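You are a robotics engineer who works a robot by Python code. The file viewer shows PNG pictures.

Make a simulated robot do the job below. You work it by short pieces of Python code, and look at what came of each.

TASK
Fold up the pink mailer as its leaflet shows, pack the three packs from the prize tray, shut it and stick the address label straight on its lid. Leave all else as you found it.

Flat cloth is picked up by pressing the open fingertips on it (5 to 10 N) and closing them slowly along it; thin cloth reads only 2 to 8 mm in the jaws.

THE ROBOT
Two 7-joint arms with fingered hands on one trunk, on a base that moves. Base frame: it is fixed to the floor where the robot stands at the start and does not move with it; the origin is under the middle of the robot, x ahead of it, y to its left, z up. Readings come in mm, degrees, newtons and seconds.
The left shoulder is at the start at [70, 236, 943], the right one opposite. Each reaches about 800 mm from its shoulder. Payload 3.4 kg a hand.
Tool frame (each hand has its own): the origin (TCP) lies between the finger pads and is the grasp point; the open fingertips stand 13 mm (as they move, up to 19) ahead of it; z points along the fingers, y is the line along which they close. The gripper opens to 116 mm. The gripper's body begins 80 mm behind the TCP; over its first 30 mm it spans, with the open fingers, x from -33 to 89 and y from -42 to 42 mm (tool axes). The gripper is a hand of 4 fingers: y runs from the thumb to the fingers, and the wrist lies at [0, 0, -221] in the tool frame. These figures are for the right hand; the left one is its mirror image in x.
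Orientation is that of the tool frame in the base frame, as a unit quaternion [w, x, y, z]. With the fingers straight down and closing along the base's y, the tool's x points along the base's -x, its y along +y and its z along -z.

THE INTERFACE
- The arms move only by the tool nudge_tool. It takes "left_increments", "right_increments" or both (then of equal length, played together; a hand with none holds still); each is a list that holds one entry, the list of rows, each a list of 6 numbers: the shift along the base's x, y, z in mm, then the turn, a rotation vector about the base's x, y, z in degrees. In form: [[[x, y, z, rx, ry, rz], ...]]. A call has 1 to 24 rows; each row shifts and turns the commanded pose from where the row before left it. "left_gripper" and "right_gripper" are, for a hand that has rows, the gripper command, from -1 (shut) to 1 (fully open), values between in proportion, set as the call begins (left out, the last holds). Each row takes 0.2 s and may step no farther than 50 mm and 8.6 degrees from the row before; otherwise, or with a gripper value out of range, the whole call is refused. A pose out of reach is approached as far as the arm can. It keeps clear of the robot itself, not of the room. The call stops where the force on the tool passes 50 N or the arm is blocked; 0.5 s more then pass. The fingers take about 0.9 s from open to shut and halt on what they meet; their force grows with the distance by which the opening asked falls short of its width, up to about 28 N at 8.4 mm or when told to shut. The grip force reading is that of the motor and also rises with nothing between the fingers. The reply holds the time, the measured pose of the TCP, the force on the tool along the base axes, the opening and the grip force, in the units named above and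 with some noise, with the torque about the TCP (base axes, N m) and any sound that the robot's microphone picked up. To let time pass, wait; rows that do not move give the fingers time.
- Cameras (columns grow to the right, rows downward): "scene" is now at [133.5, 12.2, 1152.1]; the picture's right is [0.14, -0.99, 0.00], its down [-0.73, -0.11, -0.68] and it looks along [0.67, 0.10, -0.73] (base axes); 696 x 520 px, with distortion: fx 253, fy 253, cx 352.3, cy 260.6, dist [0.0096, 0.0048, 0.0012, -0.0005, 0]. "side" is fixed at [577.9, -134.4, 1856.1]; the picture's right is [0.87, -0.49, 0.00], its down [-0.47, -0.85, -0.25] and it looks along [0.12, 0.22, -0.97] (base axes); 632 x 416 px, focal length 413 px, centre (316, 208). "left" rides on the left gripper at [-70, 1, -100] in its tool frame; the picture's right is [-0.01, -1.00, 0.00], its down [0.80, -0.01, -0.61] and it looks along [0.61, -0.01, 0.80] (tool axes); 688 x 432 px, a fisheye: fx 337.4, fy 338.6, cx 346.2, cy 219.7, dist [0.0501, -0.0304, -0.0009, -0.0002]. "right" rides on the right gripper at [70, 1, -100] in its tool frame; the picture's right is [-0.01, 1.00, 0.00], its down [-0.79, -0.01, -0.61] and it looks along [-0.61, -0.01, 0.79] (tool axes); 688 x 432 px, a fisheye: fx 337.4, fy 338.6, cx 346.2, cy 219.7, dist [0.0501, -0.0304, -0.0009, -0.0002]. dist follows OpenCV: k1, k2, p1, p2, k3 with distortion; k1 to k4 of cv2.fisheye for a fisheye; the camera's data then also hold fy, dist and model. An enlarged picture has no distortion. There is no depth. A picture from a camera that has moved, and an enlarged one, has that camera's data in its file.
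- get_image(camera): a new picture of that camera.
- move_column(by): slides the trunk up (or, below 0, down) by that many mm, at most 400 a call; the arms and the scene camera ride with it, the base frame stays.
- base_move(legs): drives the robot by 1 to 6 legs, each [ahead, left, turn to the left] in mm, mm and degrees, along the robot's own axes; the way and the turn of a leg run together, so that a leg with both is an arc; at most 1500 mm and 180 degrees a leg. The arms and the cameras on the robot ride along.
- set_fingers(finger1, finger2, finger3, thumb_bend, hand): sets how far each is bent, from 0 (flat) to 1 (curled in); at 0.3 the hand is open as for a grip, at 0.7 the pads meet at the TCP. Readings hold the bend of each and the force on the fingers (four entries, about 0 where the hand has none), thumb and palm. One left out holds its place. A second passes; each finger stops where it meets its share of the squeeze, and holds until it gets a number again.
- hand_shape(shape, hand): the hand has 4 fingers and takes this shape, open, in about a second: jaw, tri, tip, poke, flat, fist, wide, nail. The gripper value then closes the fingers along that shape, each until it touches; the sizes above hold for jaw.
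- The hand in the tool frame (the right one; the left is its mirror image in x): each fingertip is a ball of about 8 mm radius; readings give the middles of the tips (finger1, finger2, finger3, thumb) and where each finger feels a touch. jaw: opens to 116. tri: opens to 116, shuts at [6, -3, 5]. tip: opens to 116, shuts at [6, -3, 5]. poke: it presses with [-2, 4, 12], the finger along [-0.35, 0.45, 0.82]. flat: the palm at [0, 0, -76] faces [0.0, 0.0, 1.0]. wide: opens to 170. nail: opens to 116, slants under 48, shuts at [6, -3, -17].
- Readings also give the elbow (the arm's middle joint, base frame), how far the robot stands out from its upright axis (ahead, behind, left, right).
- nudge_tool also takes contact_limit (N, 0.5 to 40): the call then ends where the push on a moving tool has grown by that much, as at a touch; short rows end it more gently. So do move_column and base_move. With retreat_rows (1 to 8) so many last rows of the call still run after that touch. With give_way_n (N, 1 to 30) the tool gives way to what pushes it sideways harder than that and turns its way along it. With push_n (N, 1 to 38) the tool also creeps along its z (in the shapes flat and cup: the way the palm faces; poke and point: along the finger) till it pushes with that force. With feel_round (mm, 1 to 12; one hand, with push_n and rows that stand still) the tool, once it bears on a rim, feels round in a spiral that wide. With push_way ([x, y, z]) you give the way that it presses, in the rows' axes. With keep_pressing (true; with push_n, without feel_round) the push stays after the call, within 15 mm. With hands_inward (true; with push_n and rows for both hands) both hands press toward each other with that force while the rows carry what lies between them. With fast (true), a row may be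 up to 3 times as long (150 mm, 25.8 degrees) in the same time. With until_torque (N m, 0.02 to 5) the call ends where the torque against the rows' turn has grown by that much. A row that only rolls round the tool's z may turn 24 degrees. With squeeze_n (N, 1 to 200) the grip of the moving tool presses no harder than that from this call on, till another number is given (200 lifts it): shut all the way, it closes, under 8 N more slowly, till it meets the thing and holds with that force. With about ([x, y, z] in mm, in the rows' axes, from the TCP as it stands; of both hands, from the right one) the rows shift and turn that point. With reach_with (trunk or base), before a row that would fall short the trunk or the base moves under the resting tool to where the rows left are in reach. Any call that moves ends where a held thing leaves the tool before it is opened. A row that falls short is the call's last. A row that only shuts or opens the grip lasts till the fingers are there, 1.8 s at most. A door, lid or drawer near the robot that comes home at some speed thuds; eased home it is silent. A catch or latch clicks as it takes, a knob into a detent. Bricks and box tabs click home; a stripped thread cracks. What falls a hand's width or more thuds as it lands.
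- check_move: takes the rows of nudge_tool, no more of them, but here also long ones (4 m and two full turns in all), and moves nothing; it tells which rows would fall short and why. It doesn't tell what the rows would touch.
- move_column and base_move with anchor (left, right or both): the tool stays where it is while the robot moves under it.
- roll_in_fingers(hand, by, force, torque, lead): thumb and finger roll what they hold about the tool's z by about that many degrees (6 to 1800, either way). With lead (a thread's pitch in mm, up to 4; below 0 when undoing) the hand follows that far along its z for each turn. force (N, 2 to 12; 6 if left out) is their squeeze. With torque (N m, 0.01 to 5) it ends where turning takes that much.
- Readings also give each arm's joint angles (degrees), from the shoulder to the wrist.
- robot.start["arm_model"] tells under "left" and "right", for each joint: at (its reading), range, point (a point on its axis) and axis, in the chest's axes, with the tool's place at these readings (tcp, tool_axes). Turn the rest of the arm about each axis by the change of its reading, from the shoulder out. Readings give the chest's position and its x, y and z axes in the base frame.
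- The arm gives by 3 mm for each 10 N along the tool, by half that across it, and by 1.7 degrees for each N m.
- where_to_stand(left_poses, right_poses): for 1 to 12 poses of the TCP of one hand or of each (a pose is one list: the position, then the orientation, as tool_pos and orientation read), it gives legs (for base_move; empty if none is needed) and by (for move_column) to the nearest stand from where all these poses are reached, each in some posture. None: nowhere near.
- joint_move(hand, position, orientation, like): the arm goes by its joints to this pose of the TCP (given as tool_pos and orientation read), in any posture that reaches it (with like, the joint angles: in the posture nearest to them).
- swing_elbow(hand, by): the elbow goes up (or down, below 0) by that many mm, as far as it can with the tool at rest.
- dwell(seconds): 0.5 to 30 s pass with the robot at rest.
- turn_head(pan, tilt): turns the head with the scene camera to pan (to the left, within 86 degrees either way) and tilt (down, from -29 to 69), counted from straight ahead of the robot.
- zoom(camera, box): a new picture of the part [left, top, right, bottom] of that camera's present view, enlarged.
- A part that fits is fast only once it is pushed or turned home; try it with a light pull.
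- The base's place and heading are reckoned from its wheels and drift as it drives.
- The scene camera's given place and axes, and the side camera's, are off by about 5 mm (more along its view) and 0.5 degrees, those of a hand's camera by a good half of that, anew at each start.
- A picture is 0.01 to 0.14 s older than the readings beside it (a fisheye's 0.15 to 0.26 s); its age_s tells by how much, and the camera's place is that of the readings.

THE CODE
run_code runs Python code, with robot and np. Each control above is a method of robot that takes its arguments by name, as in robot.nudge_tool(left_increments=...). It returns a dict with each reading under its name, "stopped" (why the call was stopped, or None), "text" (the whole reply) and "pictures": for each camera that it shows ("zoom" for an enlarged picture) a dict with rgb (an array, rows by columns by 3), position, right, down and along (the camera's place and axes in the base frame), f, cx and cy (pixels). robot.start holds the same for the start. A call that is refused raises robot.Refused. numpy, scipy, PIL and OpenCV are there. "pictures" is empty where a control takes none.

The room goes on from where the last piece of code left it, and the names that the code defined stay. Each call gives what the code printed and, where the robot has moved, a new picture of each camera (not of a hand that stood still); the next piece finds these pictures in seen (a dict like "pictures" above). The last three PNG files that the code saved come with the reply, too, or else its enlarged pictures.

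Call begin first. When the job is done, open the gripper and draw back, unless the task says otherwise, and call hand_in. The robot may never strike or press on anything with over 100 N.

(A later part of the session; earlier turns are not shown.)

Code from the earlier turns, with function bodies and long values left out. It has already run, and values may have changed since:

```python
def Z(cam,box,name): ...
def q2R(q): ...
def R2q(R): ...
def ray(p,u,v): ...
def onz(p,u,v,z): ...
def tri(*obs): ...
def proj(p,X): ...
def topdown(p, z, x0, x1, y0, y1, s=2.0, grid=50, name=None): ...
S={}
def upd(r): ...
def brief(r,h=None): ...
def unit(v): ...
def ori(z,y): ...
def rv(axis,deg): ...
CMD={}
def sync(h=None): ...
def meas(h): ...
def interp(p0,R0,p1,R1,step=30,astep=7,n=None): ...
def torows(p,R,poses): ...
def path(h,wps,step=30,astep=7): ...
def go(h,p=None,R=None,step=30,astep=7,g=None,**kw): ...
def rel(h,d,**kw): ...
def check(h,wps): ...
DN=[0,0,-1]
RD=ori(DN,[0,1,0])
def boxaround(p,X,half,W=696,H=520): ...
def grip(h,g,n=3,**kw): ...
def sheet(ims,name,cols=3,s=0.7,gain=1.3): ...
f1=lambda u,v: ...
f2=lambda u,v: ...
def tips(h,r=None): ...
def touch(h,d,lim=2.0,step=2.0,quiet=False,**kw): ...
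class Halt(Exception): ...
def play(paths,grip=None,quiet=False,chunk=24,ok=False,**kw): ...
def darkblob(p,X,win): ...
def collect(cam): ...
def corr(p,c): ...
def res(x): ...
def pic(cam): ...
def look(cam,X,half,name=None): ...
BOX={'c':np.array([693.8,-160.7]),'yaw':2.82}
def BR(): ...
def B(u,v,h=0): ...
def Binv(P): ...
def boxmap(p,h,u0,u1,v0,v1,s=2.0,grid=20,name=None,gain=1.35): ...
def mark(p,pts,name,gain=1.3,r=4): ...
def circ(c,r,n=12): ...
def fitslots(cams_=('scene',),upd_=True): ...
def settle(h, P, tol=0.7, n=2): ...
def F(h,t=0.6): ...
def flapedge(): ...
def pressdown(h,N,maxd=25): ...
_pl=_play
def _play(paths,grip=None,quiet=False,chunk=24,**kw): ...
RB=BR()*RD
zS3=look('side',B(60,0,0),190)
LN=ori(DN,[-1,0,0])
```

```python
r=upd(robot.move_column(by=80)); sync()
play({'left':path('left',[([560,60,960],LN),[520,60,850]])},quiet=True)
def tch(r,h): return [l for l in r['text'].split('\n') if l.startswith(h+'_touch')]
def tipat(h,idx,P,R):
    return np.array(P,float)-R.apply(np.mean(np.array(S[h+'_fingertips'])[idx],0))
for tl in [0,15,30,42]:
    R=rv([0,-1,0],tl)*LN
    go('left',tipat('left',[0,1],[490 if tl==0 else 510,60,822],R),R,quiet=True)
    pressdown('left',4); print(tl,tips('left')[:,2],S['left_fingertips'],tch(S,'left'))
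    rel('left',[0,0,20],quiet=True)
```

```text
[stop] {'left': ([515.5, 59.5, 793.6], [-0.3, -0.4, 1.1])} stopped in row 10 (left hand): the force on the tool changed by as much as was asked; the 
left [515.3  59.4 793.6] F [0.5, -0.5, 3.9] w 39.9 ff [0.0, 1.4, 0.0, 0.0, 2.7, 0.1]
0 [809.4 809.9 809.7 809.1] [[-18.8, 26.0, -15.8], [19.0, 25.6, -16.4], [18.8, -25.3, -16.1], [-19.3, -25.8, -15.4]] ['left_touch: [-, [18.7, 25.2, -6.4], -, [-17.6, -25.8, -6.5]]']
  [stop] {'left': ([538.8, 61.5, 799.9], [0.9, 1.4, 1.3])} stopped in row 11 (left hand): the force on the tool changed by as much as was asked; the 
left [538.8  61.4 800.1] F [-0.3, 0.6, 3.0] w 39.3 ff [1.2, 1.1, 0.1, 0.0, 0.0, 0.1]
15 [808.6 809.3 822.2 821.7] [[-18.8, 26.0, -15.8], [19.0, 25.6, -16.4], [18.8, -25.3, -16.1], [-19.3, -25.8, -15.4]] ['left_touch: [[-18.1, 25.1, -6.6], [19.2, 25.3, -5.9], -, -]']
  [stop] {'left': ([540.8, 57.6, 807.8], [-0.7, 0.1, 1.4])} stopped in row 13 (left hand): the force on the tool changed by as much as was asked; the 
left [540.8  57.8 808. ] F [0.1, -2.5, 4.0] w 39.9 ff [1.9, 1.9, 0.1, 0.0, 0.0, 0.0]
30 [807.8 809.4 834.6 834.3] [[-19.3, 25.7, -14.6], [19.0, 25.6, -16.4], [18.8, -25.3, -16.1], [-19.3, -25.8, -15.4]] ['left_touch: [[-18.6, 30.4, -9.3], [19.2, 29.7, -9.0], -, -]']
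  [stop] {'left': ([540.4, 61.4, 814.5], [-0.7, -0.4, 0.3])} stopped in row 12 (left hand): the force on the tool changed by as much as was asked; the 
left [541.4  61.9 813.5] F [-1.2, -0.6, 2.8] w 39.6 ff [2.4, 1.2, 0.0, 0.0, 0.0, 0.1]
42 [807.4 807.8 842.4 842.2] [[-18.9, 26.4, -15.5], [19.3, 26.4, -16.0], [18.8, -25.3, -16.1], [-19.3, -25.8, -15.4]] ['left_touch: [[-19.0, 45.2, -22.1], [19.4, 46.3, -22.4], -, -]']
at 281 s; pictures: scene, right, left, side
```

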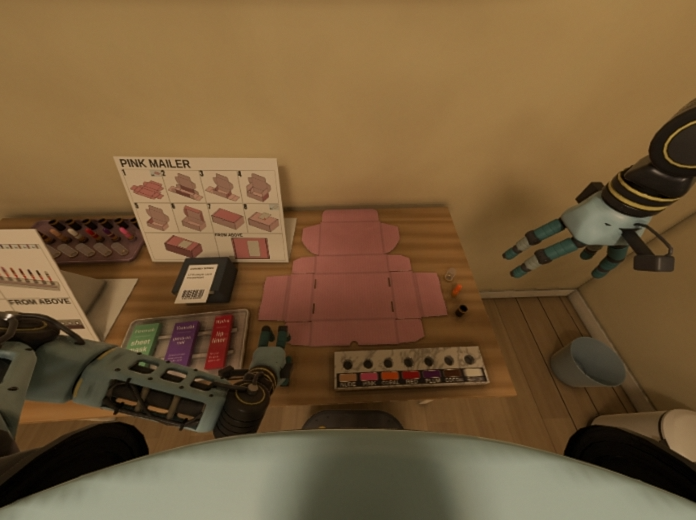

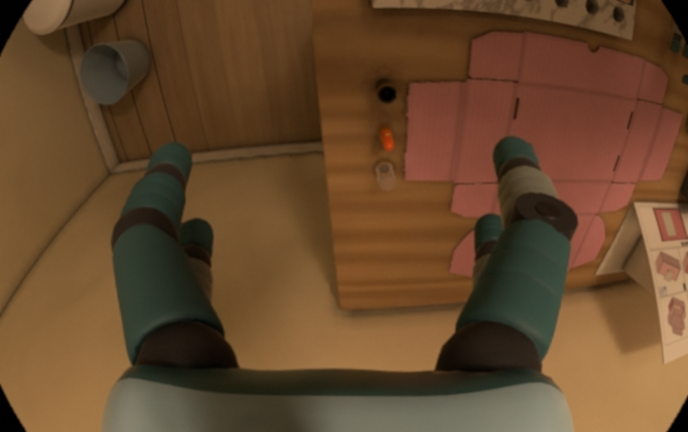

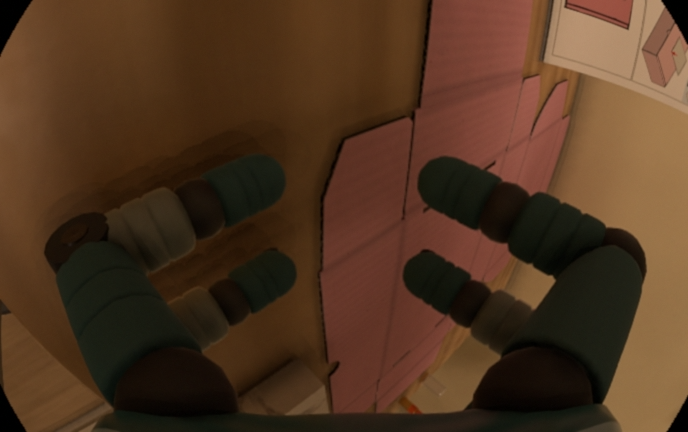

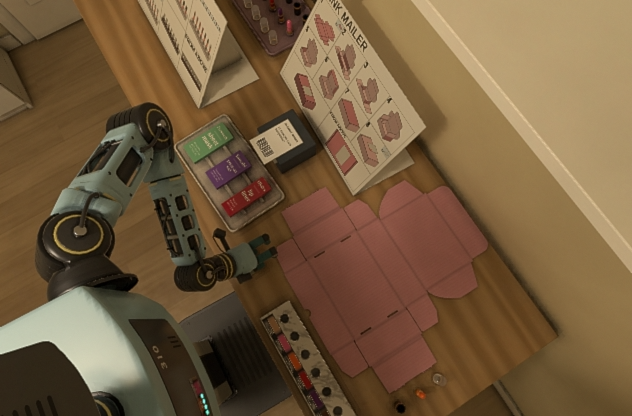

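```python
ZT=799.5
rel('left',[0,0,60],quiet=True)
go('right',B(-20,-60,150),BR()*RD,quiet=True)
fitslots(('right','right','scene','scene'))
RB=BR()*RD
go('right',B(10,-42,22),RB,quiet=True)
pressdown('right',20)
def TT(h,idx=(0,1)): return Binv(tips(h)[list(idx)].mean(0))
R=BR()*rv([0,-1,0],15)*LN
play({'left':path('left',[(tipat('left',[0,1],B(-160,90,50),R),R),tipat('left',[0,1],B(-156,90,18),R)])},quiet=True)
pressdown('left',3); print(TT('left'))
z=look('left',B(-141,100,3),110,'a.png')
```

```text
L p=[541.   60.2 880.4] z=[0.67, 0.0, -0.74] y=[-0.74, -0.0, -0.67] F=[0.2, -0.6, -0.1] w=39.4 g=0.0 ff=[0.0, 0.0, 0.1, 0.1, 0.0, 0.1]
left hand out of reach, approached as far as the arm can: row 2 (row 2: joint 4 at its end (1 is at the shoulder); short by 13.0 mm and 0.0 degrees)
Traceback (most recent call last):
  File "code35", line 3, in <module>
    rel('left',[0,0,60],quiet=True)
    ~~~^^^^^^^^^^^^^^^^^^^^^^^^^^^^
  File "code10", line 51, in rel
    def rel(h,d,**kw): return go(h,CMD[h][0]+np.array(d,float),**kw)
                              ~~^^^^^^^^^^^^^^^^^^^^^^^^^^^^^^^^^^^^
  File "code10", line 50, in go
    return play({h:path(h,[(p,R)],step,astep)},grip=None if g is None else {h:g},**kw)
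  File "code18", line 6, in play
    if 'out of reach' in r['text'] and not ok: raise Halt('out of reach')
                                               ^^^^^^^^^^^^^^^^^^^^^^^^^^
Halt: out of reach
at 281 s; pictures: scene, left, side
```

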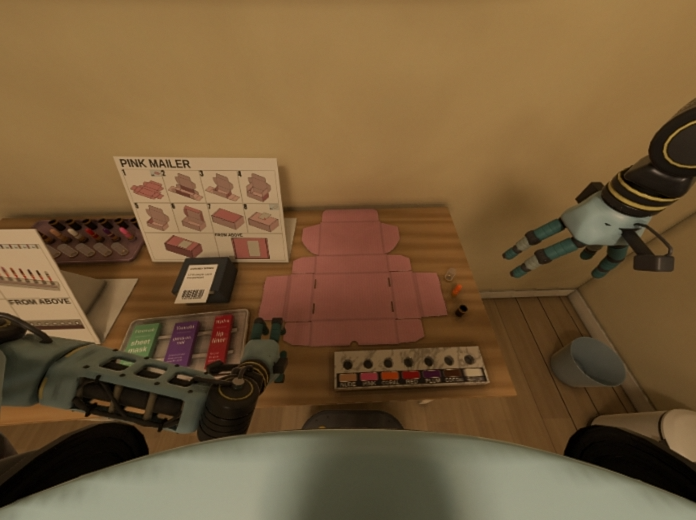

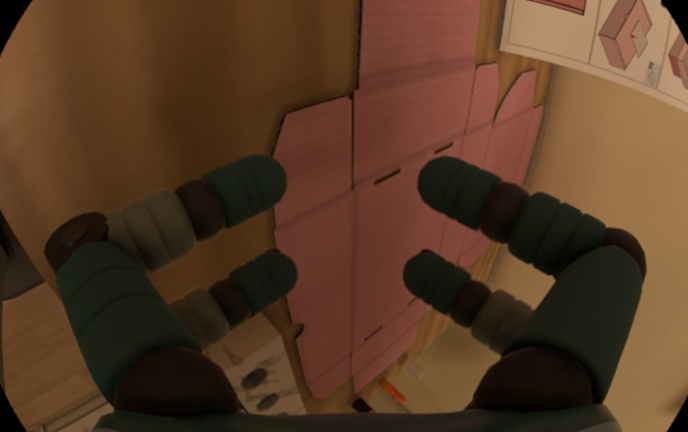

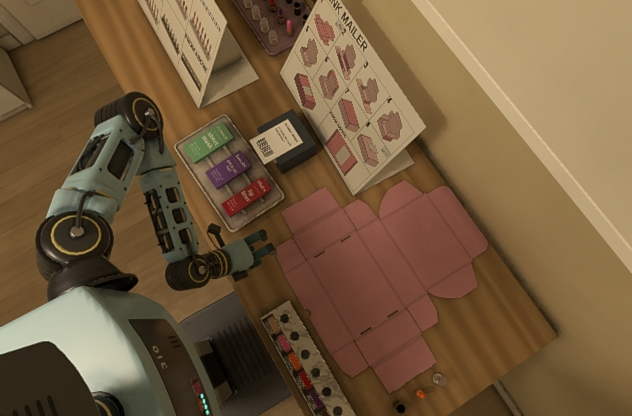

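```python
r=upd(robot.base_move(legs=[[-70,0,0]])); sync(); print(r['robot x, y, heading'])
go('left',[540,80,900],rv([0,-1,0],15)*LN,quiet=True)
fitslots(('scene',))
go('right',B(-20,-60,150),BR()*RD,quiet=True)
fitslots(('right','right','scene','scene'))
RB=BR()*RD
go('right',B(10,-42,22),RB,quiet=True)
pressdown('right',20)
def TT(h,idx=(0,1)): return Binv(tips(h)[list(idx)].mean(0))
R=BR()*rv([0,-1,0],15)*LN
play({'left':path('left',[(tipat('left',[0,1],B(-160,90,50),R),R),tipat('left',[0,1],B(-156,90,18),R)])},quiet=True)
pressdown('left',3); print(TT('left'))
z=look('left',B(-141,100,3),110,'a.png')
```

```text
[169.4, -111.8, -0.5]
L p=[476.2  62.1 880.6] z=[0.66, 0.0, -0.75] y=[-0.75, -0.0, -0.66] F=[0.4, -0.9, 0.8] w=39.4 g=0.1 ff=[0.1, 0.0, 0.1, 0.0, 0.1, 0.0]
left hand out of reach, approached as far as the arm can: row 1 (row 1: joint 4 at its end (1 is at the shoulder); short by 15.0 mm and 6.0 degrees)
Traceback (most recent call last):
  File "code36", line 3, in <module>
    go('left',[540,80,900],rv([0,-1,0],15)*LN,quiet=True)
    ~~^^^^^^^^^^^^^^^^^^^^^^^^^^^^^^^^^^^^^^^^^^^^^^^^^^^
  File "code10", line 50, in go
    return play({h:path(h,[(p,R)],step,astep)},grip=None if g is None else {h:g},**kw)
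  File "code18", line 6, in play
    if 'out of reach' in r['text'] and not ok: raise Halt('out of reach')
                                               ^^^^^^^^^^^^^^^^^^^^^^^^^^
Halt: out of reach
at 284 s; pictures: scene, right, left, side
```

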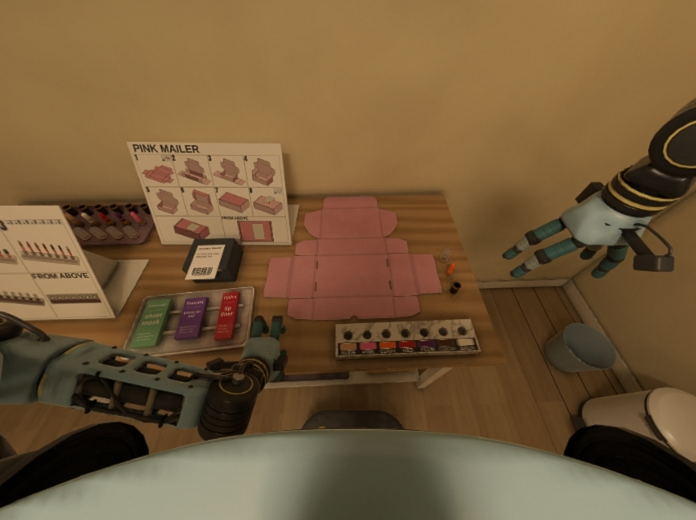

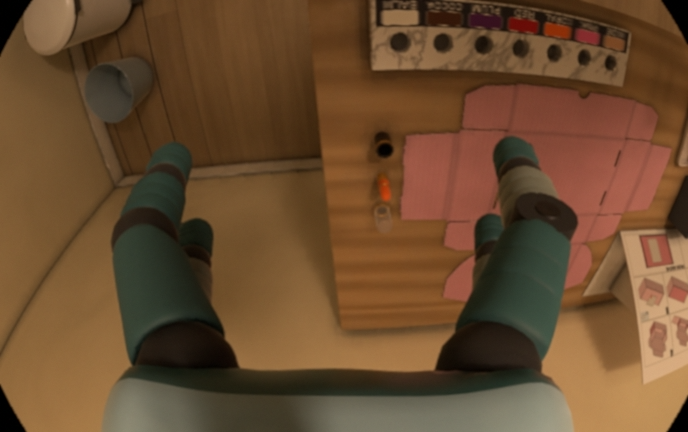

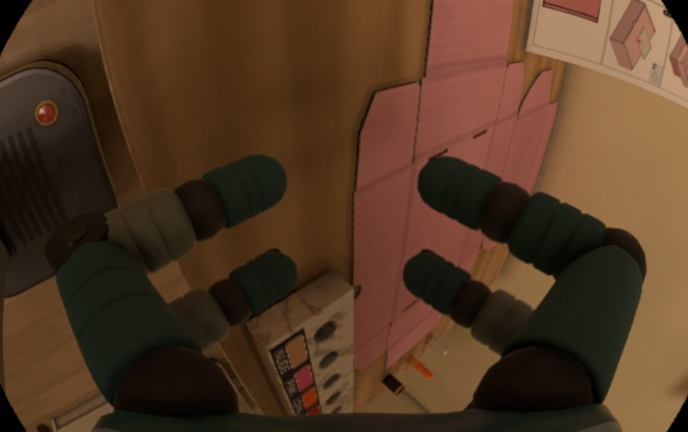

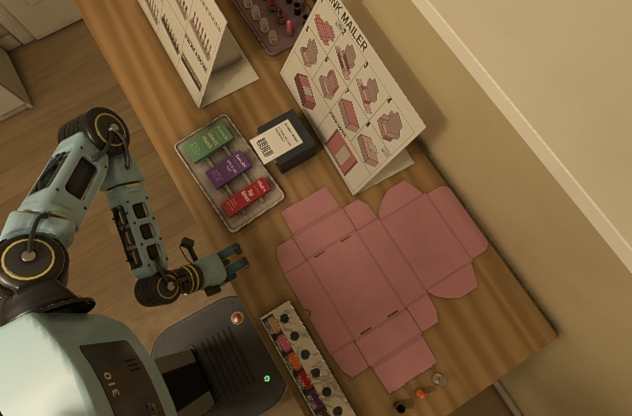

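```python
def wd(h,P=None,R=None):
    P=CMD[h][0] if P is None else P; R=CMD[h][1] if R is None else R
    ax=np.array(S['chest axes']); sh=np.array(S['chest position'])+ax[0]*68+ax[1]*(236 if h=='left' else -236)
    return np.linalg.norm(np.array(P)-R.apply([0,0,221])-sh)
print(wd('left'))
go('left',[545,62,860],quiet=True)
go('left',[545,70,860],rv([0,-1,0],15)*LN,quiet=True); print(wd('left'))
fitslots(('scene',))
go('right',B(-20,-60,150),BR()*RD,quiet=True)
fitslots(('right','right','scene','scene'))
RB=BR()*RD
go('right',B(10,-42,22),RB,quiet=True)
pressdown('right',20)
def TT(h,idx=(0,1)): return Binv(tips(h)[list(idx)].mean(0))
R=BR()*rv([0,-1,0],15)*LN
play({'left':path('left',[(tipat('left',[0,1],B(-160,90,50),R),R),tipat('left',[0,1],B(-156,90,18),R)])},quiet=True)
pressdown('left',3); print(TT('left'))
z=look('left',B(-141,100,3),110,'a.png')
```

```text
236.81195283132615
313.4000599162876
slots 4 c [ 691.2 -111.7] yaw 1.98 err 1.8
slots 12 c [ 691.9 -111.4] yaw 2.21 err 4.0
  [stop] {'right': ([704.9, -149.2, 815.3], [-0.2, 0.1, 0.0])} stopped in row 7 (right hand): the force on the tool changed by as much as was asked; the 
right [ 705.5 -150.3  813.5] F [0.8, -1.4, 19.4] w 115.8 ff [4.7, 5.2, 3.3, 0.1, 5.6, 0.1]
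  [stop] {'left': ([560.8, -26.5, 799.4], [0.0, -0.2, 3.0])} stopped in row 8 (left hand): the force on the tool changed by as much as was asked; the c
left [561.  -26.5 799.7] F [-0.1, -1.0, 3.4] w 39.5 ff [1.5, 1.6, 0.0, 0.0, 0.0, 0.0]
[-157.1   89.7    8.8]
at 303 s; pictures: scene, right, left, side, a.png
```

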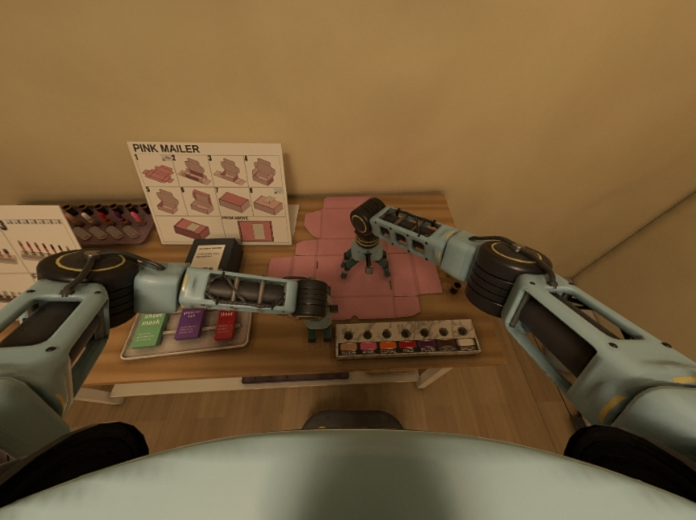

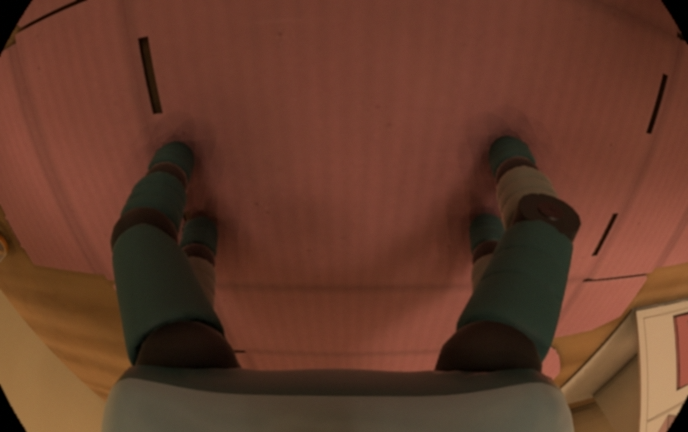

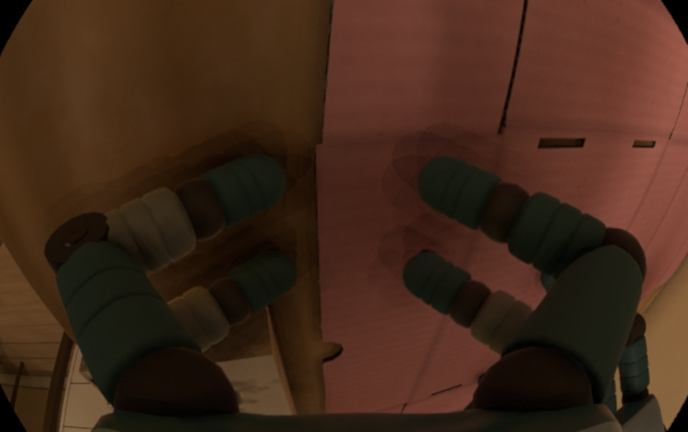

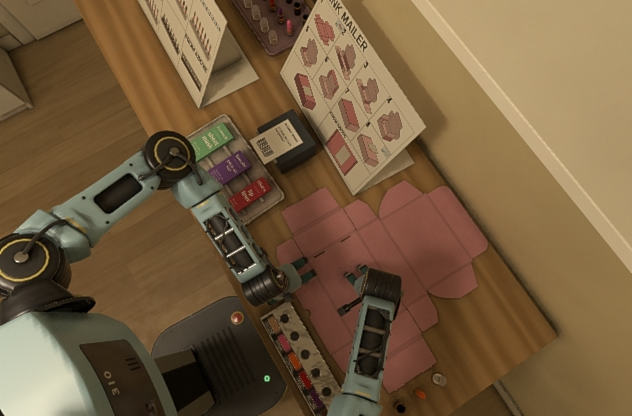

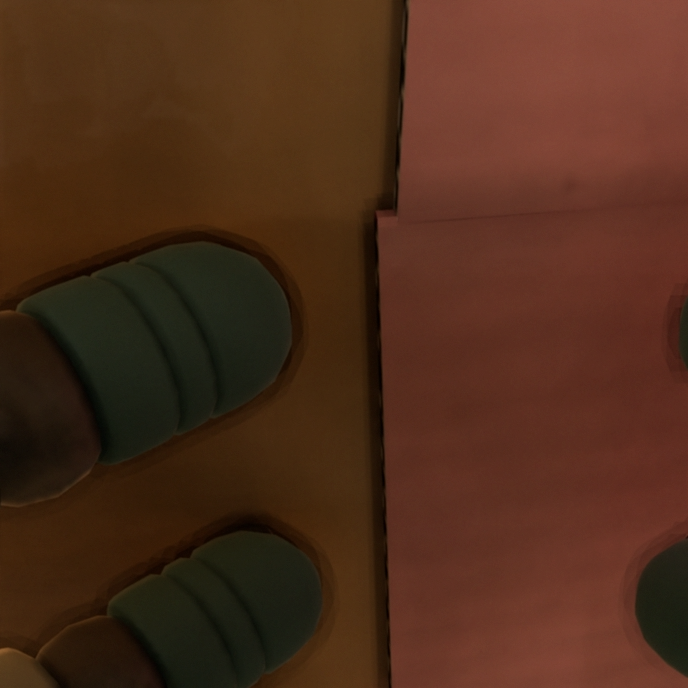

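```python
def brel(h,d,**kw): return go(h,CMD[h][0]+BR().apply(np.array(d,float)),**kw)
def log(h,idx=(0,1)):
    print(TT(h,idx),'F',np.round(BR().inv().apply(S[h+'_ft_force']),1),S[h+'_finger forces'][:5],[t[len(h)+8:] for t in tch(S,h)], [l for l in S['text'].split('\n') if 'sound' in l or 'heard' in l or 'click' in l])
brel('left',[6,0,0],quiet=True);log('left')
ims=[]
for i in range(8):
    brel('left',[2,0,0],quiet=True);log('left')
    if i%2: ims.append(look('left',B(-141,100,3),110)['rgb'])
    if S['left_ft_force'][0]<-7: break
ims.append(look('left',B(-141,100,3),110)['rgb'])
sheet(ims,'a.png',cols=3,s=.6,gain=1.8)
```

```text
[-153.2   88.5    9.6] F [-2.7  0.   6.7] [4.0, 2.6, 0.0, 0.0, 0.0] ['[[-19.0, 27.3, -6.0], [18.1, 26.8, -6.4], -, -]'] []
[-149.6   90.     8.8] F [-1.1 -0.5  4.6] [2.6, 2.1, 0.0, 0.0, 0.0] ['[[-18.9, 25.8, -6.4], [17.3, 26.0, -6.3], -, -]'] []
[-147.    88.3    7.9] F [-1.9  0.1  4.1] [2.0, 2.0, 0.0, 0.0, 0.1] ['[[-18.7, 26.3, -6.3], [18.3, 26.2, -5.5], -, -]'] []
[-145.7   88.7    8.3] F [-1.1 -1.2  3.8] [1.9, 1.9, 0.0, 0.1, 0.1] ['[[-18.9, 25.9, -6.7], [18.1, 26.1, -5.8], -, -]'] []
[-145.1   89.2    8.7] F [-3.3  0.7  6.2] [3.4, 3.9, 0.0, 0.1, 0.0] ['[[-19.0, 26.5, -5.7], [18.0, 25.3, -6.7], -, -]'] []
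[-143.2   89.6    9.2] F [-4.2  1.1  4.9] [2.4, 4.4, 0.0, 0.1, 0.0] ['[[-19.4, 25.0, -6.4], [19.0, 24.4, -8.9], -, -]'] []
[-140.9   90.3    9.3] F [-5.3  2.1  4.6] [2.0, 4.5, 0.0, 0.0, 0.0] ['[[-18.8, 24.4, -6.7], [19.3, 23.8, -8.8], -, -]'] []
[-138.4   90.3    9.9] F [-5.1  1.9  7. ] [0.7, 7.8, 0.0, 0.1, 0.0] ['[[-18.2, 22.7, -8.6], [19.5, 24.4, -9.0], -, -]'] []
[-136.9   90.4   10.6] F [-4.4  1.7  5.3] [0.6, 7.2, 0.0, 0.0, 0.1] ['[[-18.0, 24.5, -7.8], [19.6, 25.4, -9.2], -, -]'] []
at 311 s; pictures: scene, left, side, a.png
```

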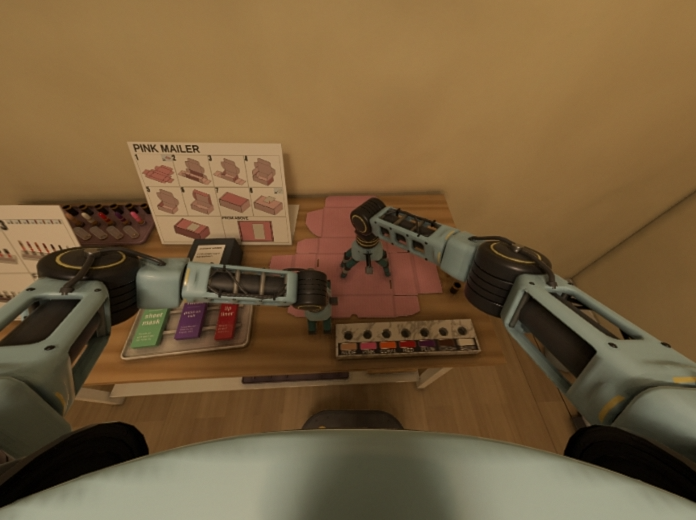

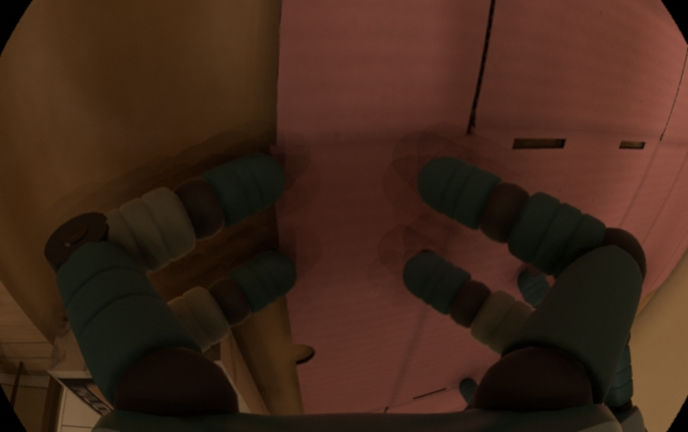

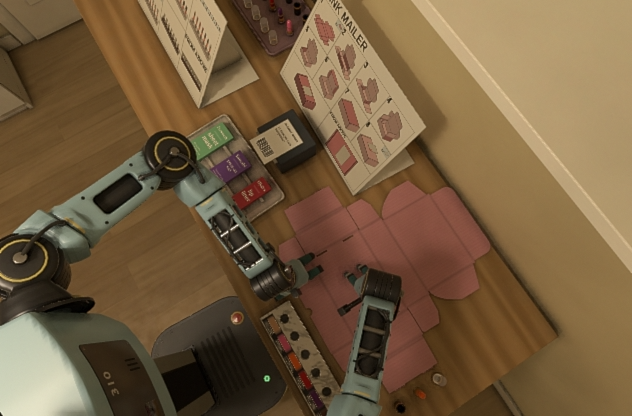

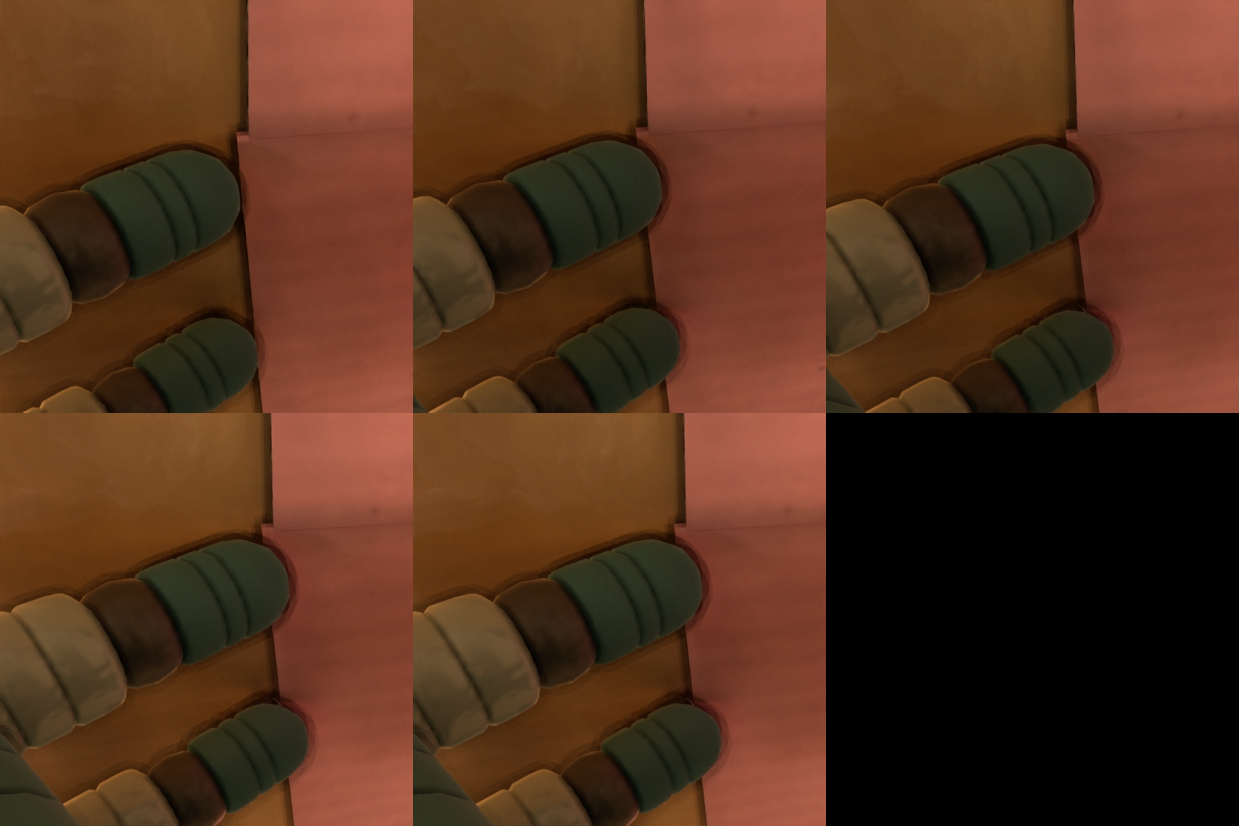

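```python
brel('left',[-15,0,3],quiet=True,step=6)
brel('left',[-10,10,50],quiet=True)
rel('right',[0,0,15],step=5,quiet=True); rel('right',[0,0,80],quiet=True)
upd(robot.hand_shape(shape='jaw',hand='left'))
fitslots(('right','right','scene','scene'));fitslots(('right','right','scene','scene'))
RB=BR()*RD
go('right',B(25,35,22),RB,quiet=True)
pressdown('right',24)
R=BR()*rv([0,1,0],20)*LN
play({'left':path('left',[(tipat('left',[2,3],B(-165,92,60),R),R),tipat('left',[2,3],B(-158,92,16),R)])},quiet=True)
pressdown('left',2.5); log('left',(2,3)); print(S['left_fingertips'])
z=look('left',B(-141,100,3),110,'a.png')
```

```text
slots 4 c [ 699.  -113.5] yaw -0.04 err 0.8
slots 6 c [ 697.6 -113. ] yaw 0.65 err 1.0
R p=[721.4 -89.1 840.8] z=[0.0, 0.01, -1.0] y=[-0.02, 1.0, 0.01] F=[0.6, 0.4, -0.3] w=115.6 g=0.0 ff=[0.0, 0.0, 0.0, 0.0, 0.0, 0.1]
right hand out of reach, approached as far as the arm can: row 4 (row 4: the arm is stretched; short by 17.0 mm and 0.0 degrees)
Traceback (most recent call last):
  File "code39", line 8, in <module>
    go('right',B(25,35,22),RB,quiet=True)
    ~~^^^^^^^^^^^^^^^^^^^^^^^^^^^^^^^^^^^
  File "code10", line 50, in go
    return play({h:path(h,[(p,R)],step,astep)},grip=None if g is None else {h:g},**kw)
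  File "code18", line 6, in play
    if 'out of reach' in r['text'] and not ok: raise Halt('out of reach')
                                               ^^^^^^^^^^^^^^^^^^^^^^^^^^
Halt: out of reach
at 319 s; pictures: scene, right, left, side
```

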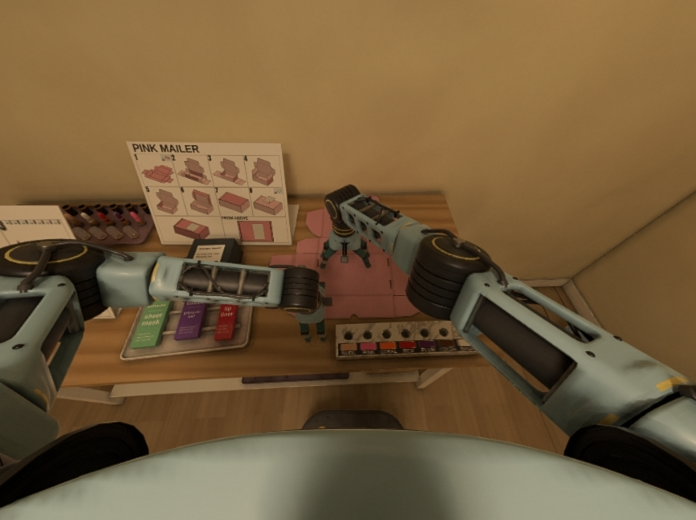

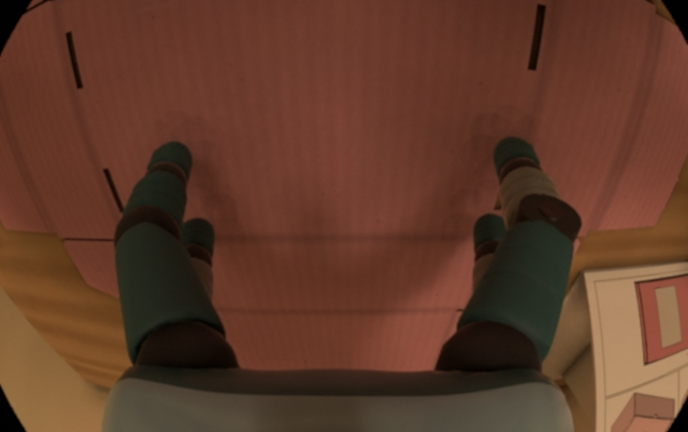

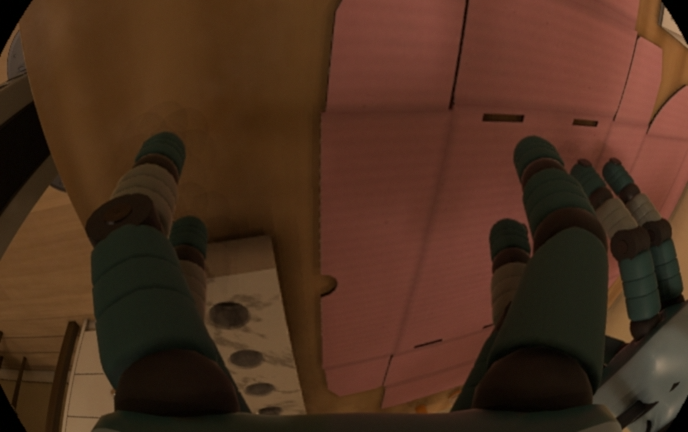

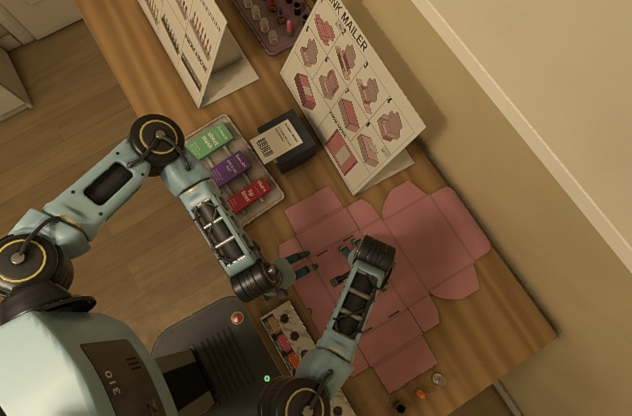

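```python
play({'left':path('left',[CMD['left'][0]+[30,40,60]]),'right':path('right',[CMD['right'][0]+[-60,-60,100]])},quiet=True)
upd(robot.move_column(by=-50));r=upd(robot.base_move(legs=[[50,0,0]])); sync(); brief(r)
go('right',B(-20,-60,130),BR()*RD,quiet=True)
fitslots(('right','right','scene','scene'));fitslots(('right','right','scene','scene'))
RB=BR()*RD
print(wd('right',B(25,35,14),RB))
go('right',B(20,30,22),RB,quiet=True)
pressdown('right',24)
R=BR()*rv([0,1,0],20)*LN
play({'left':path('left',[(tipat('left',[2,3],B(-165,92,60),R),R),tipat('left',[2,3],B(-158,92,16),R)])},quiet=True)
pressdown('left',2.5); log('left',(2,3)); print(S['left_fingertips'])
z=look('left',B(-141,100,3),110,'a.png')
```

```text
L p=[639.7  23.4 861.5] z=[0.26, 0.01, -0.97] y=[-0.97, -0.04, -0.26] F=[-0.9, -0.8, 0.1] w=115.6 g=0.0 ff=[0.0, 0.0, 0.0, 0.0, 0.1, 0.1]
R p=[ 709.7 -148.9  892. ] z=[0.01, 0.0, -1.0] y=[-0.02, 1.0, 0.0] F=[-0.9, 0.4, 0.0] w=115.6 g=0.1 ff=[0.1, 0.0, 0.0, 0.0, 0.1, 0.0]
slots 8 c [ 696.2 -113.7] yaw 0.45 err 1.2
slots 8 c [ 696.2 -113.7] yaw 0.46 err 1.2
538.1195023280951
  [stop] {'right': ([717.1, -84.9, 815.6], [-1.3, 0.4, 0.9])} stopped in row 7 (right hand): the force on the tool changed by as much as was asked; the 
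right [718.  -84.8 812.3] F [-1.1, -1.4, 22.3] w 114.4 ff [4.4, 6.2, 6.8, 0.1, 5.0, 0.0]
  [stop] {'left': ([479.3, -23.4, 834.4], [-0.3, 0.6, 1.5])} stopped in row 9 (left hand): the force on the tool changed by as much as was asked; the c
left [479.  -23.4 834.4] F [0.6, 0.8, 1.3] w 115.4 ff [0.1, 0.0, 0.6, 0.0, 0.1, 0.0]
[-156.    91.9    8.1] F [0.6 0.8 1.3] [0.1, 0.0, 0.6, 0.0, 0.1] ['[-, -, [17.6, -71.7, 11.3], -]'] []
[[-18.1, 65.7, 5.3], [18.4, 66.8, 4.2], [19.0, -65.5, 4.8], [-18.3, -66.6, 4.0]]
at 339 s; pictures: scene, right, left, side, a.png
```

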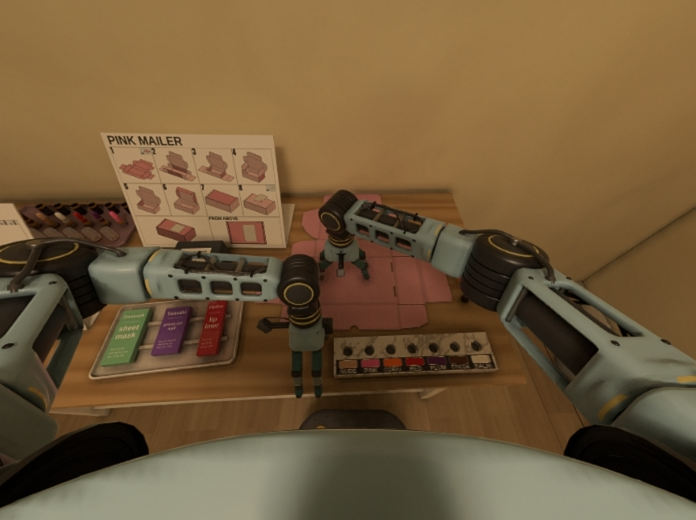

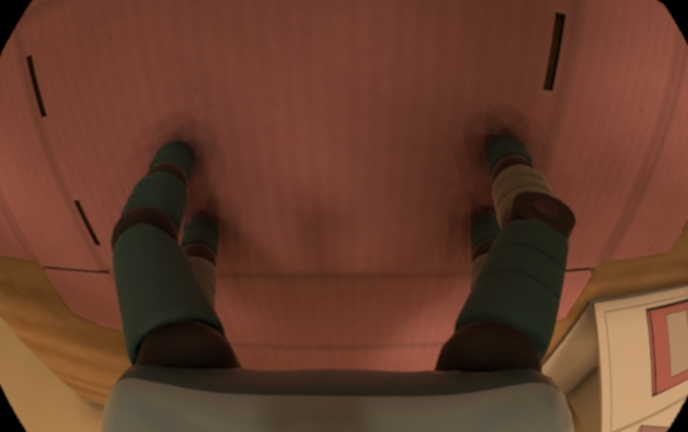

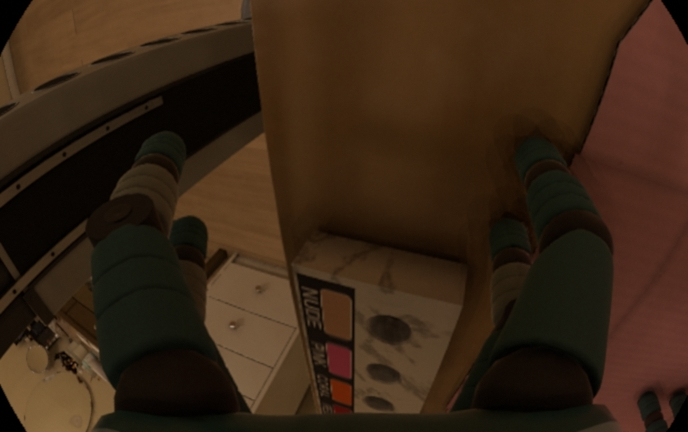

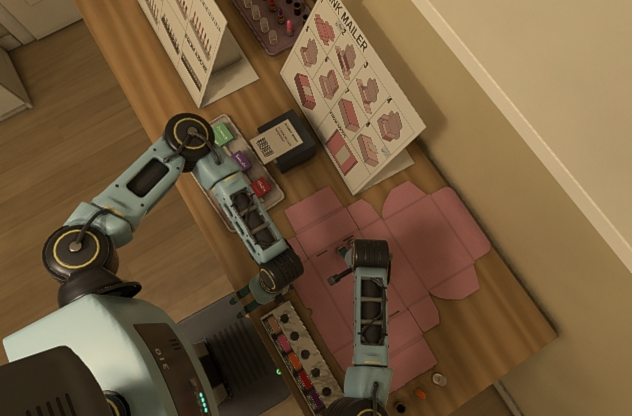

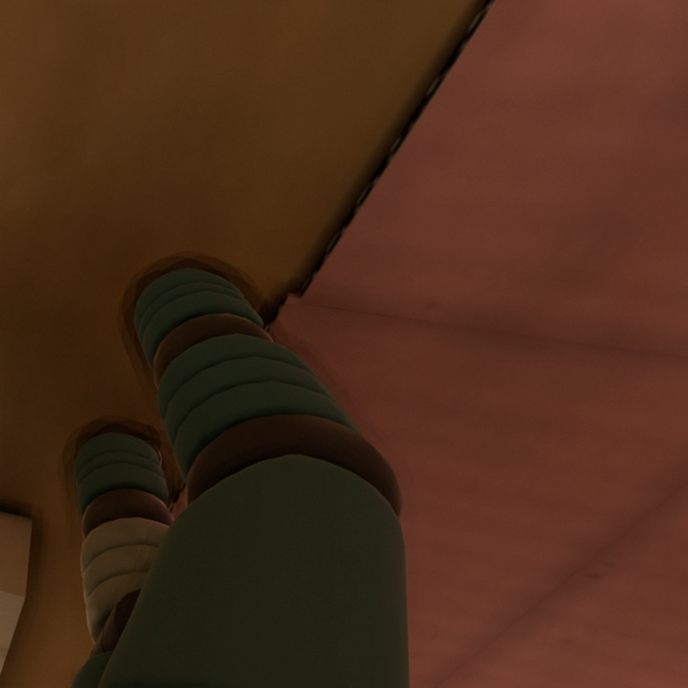

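```python
brel('left',[4,0,-0.3],quiet=True);log('left',(2,3))
for i in range(8):
    brel('left',[1.5,0,0],quiet=True);log('left',(2,3))
    if S['left_ft_force'][0]<-5: break
z=look('left',B(-141,100,3),110,'a.png')
```

```text
[-154.6   91.9    8.8] F [-0.4  0.3  1.4] [0.1, 0.0, 0.7, 0.0, 0.9] ['[-, -, [17.5, -72.4, 11.1], [-20.3, -72.3, 10.8]]'] []
[-153.6   91.7    7.3] F [-0.5  1.4  2.2] [0.0, 0.0, 1.9, 0.0, 0.7] ['[-, -, [18.5, -72.6, 9.9], [-19.5, -71.9, 10.3]]'] []
[-151.    91.1    8.4] F [-1.   0.   1.9] [0.0, 0.1, 1.8, 0.0, 0.1] ['[-, -, [18.3, -72.3, 10.9], -]'] []
[-147.7   91.2    7. ] F [-0.4 -0.4  2.8] [0.0, 0.0, 0.1, 0.0, 2.3] ['[-, -, -, [-18.7, -72.9, 10.6]]'] []
[-147.6   91.3    7.7] F [-1.3  1.1  3.6] [0.0, 0.0, 3.2, 0.0, 0.0] ['[-, -, [18.5, -73.3, 10.3], -]'] []
[-146.6   90.6    8.3] F [-1.1 -1.3  3.9] [0.0, 0.1, 0.4, 0.0, 3.8] ['[-, -, [19.4, -71.6, 8.0], [-18.5, -72.1, 8.5]]'] []
[-145.9   90.5    8.6] F [-3.  -0.8  5.1] [0.0, 0.0, 4.5, 0.1, 2.3] ['[-, -, [20.2, -71.7, 9.1], [-18.3, -70.9, 9.6]]'] []
[-145.3   92.2    8.1] F [-5.4  0.9  5.7] [0.0, 0.0, 3.0, 0.0, 5.2] ['[-, -, [19.4, -72.4, 8.2], [-16.2, -72.6, 8.0]]'] []
at 347 s; pictures: scene, left, side, a.png
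```

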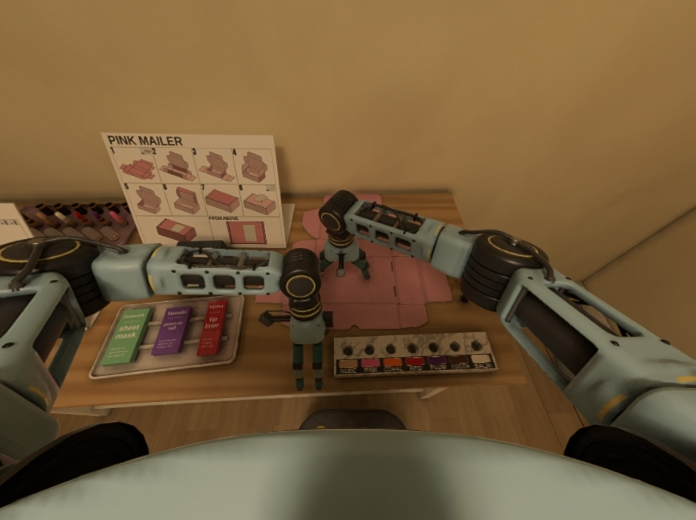

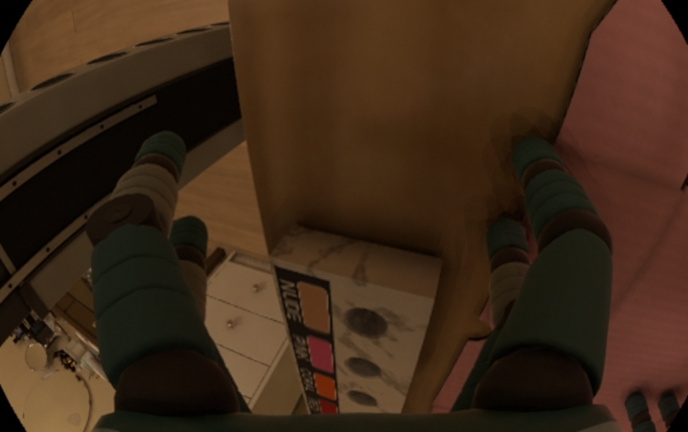

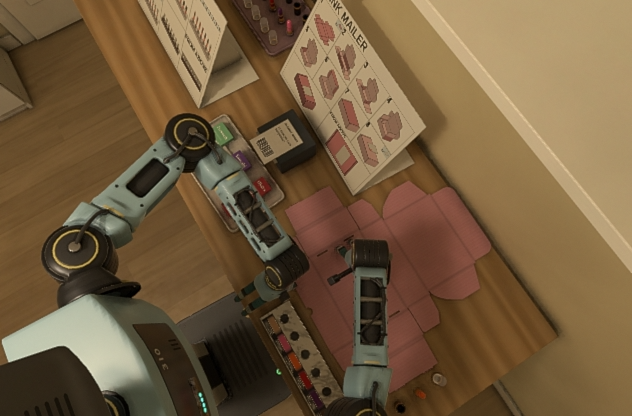

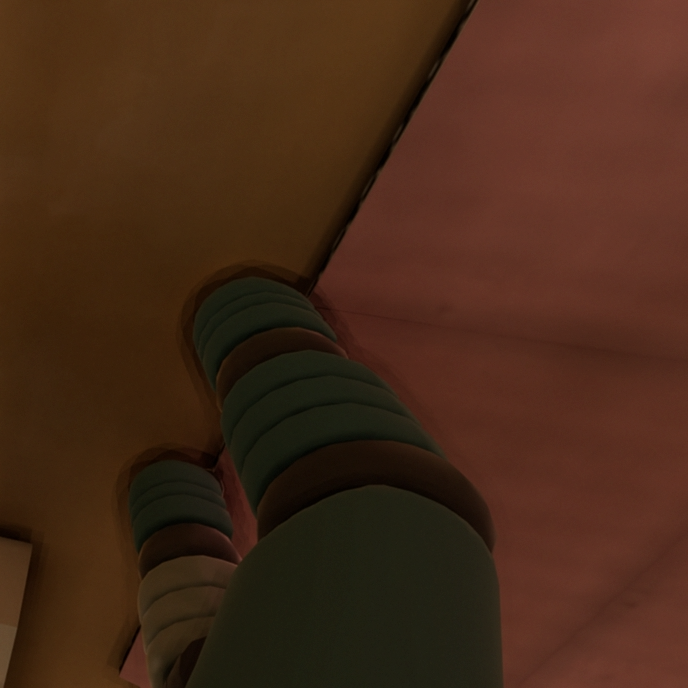

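```python
ims=[]
for i in range(5):
    brel('left',[0.5,0,2.0],quiet=True);log('left',(2,3))
    ims.append(look('left',B(-141,100,3),110)['rgb'])
sheet(ims,'a.png',cols=3,s=.6,gain=1.8)
```

```text
[-142.7   91.8    8.3] F [-3.5  1.3  0.1] [0.0, 0.0, 1.6, 0.0, 1.3] ['[-, -, [23.5, -74.8, 6.7], [-13.6, -75.0, 6.3]]'] []
[-142.9   89.5   11.3] F [-1.9 -0.3  0. ] [0.1, 0.1, 1.4, 0.0, 0.0] ['[-, -, [23.0, -74.5, 8.4], -]'] []
[-141.4   89.8   13. ] F [ 0.5  0.3 -0.5] [0.0, 0.0, 0.0, 0.0, 0.0] [] []
[-141.4   89.5   15.4] F [-0.2  0.   0.9] [0.0, 0.0, 0.0, 0.1, 0.1] [] []
[-140.1   91.    17.5] F [-0.5  0.1  0.4] [0.0, 0.0, 0.1, 0.0, 0.1] [] []
at 351 s; pictures: scene, left, side, a.png
```

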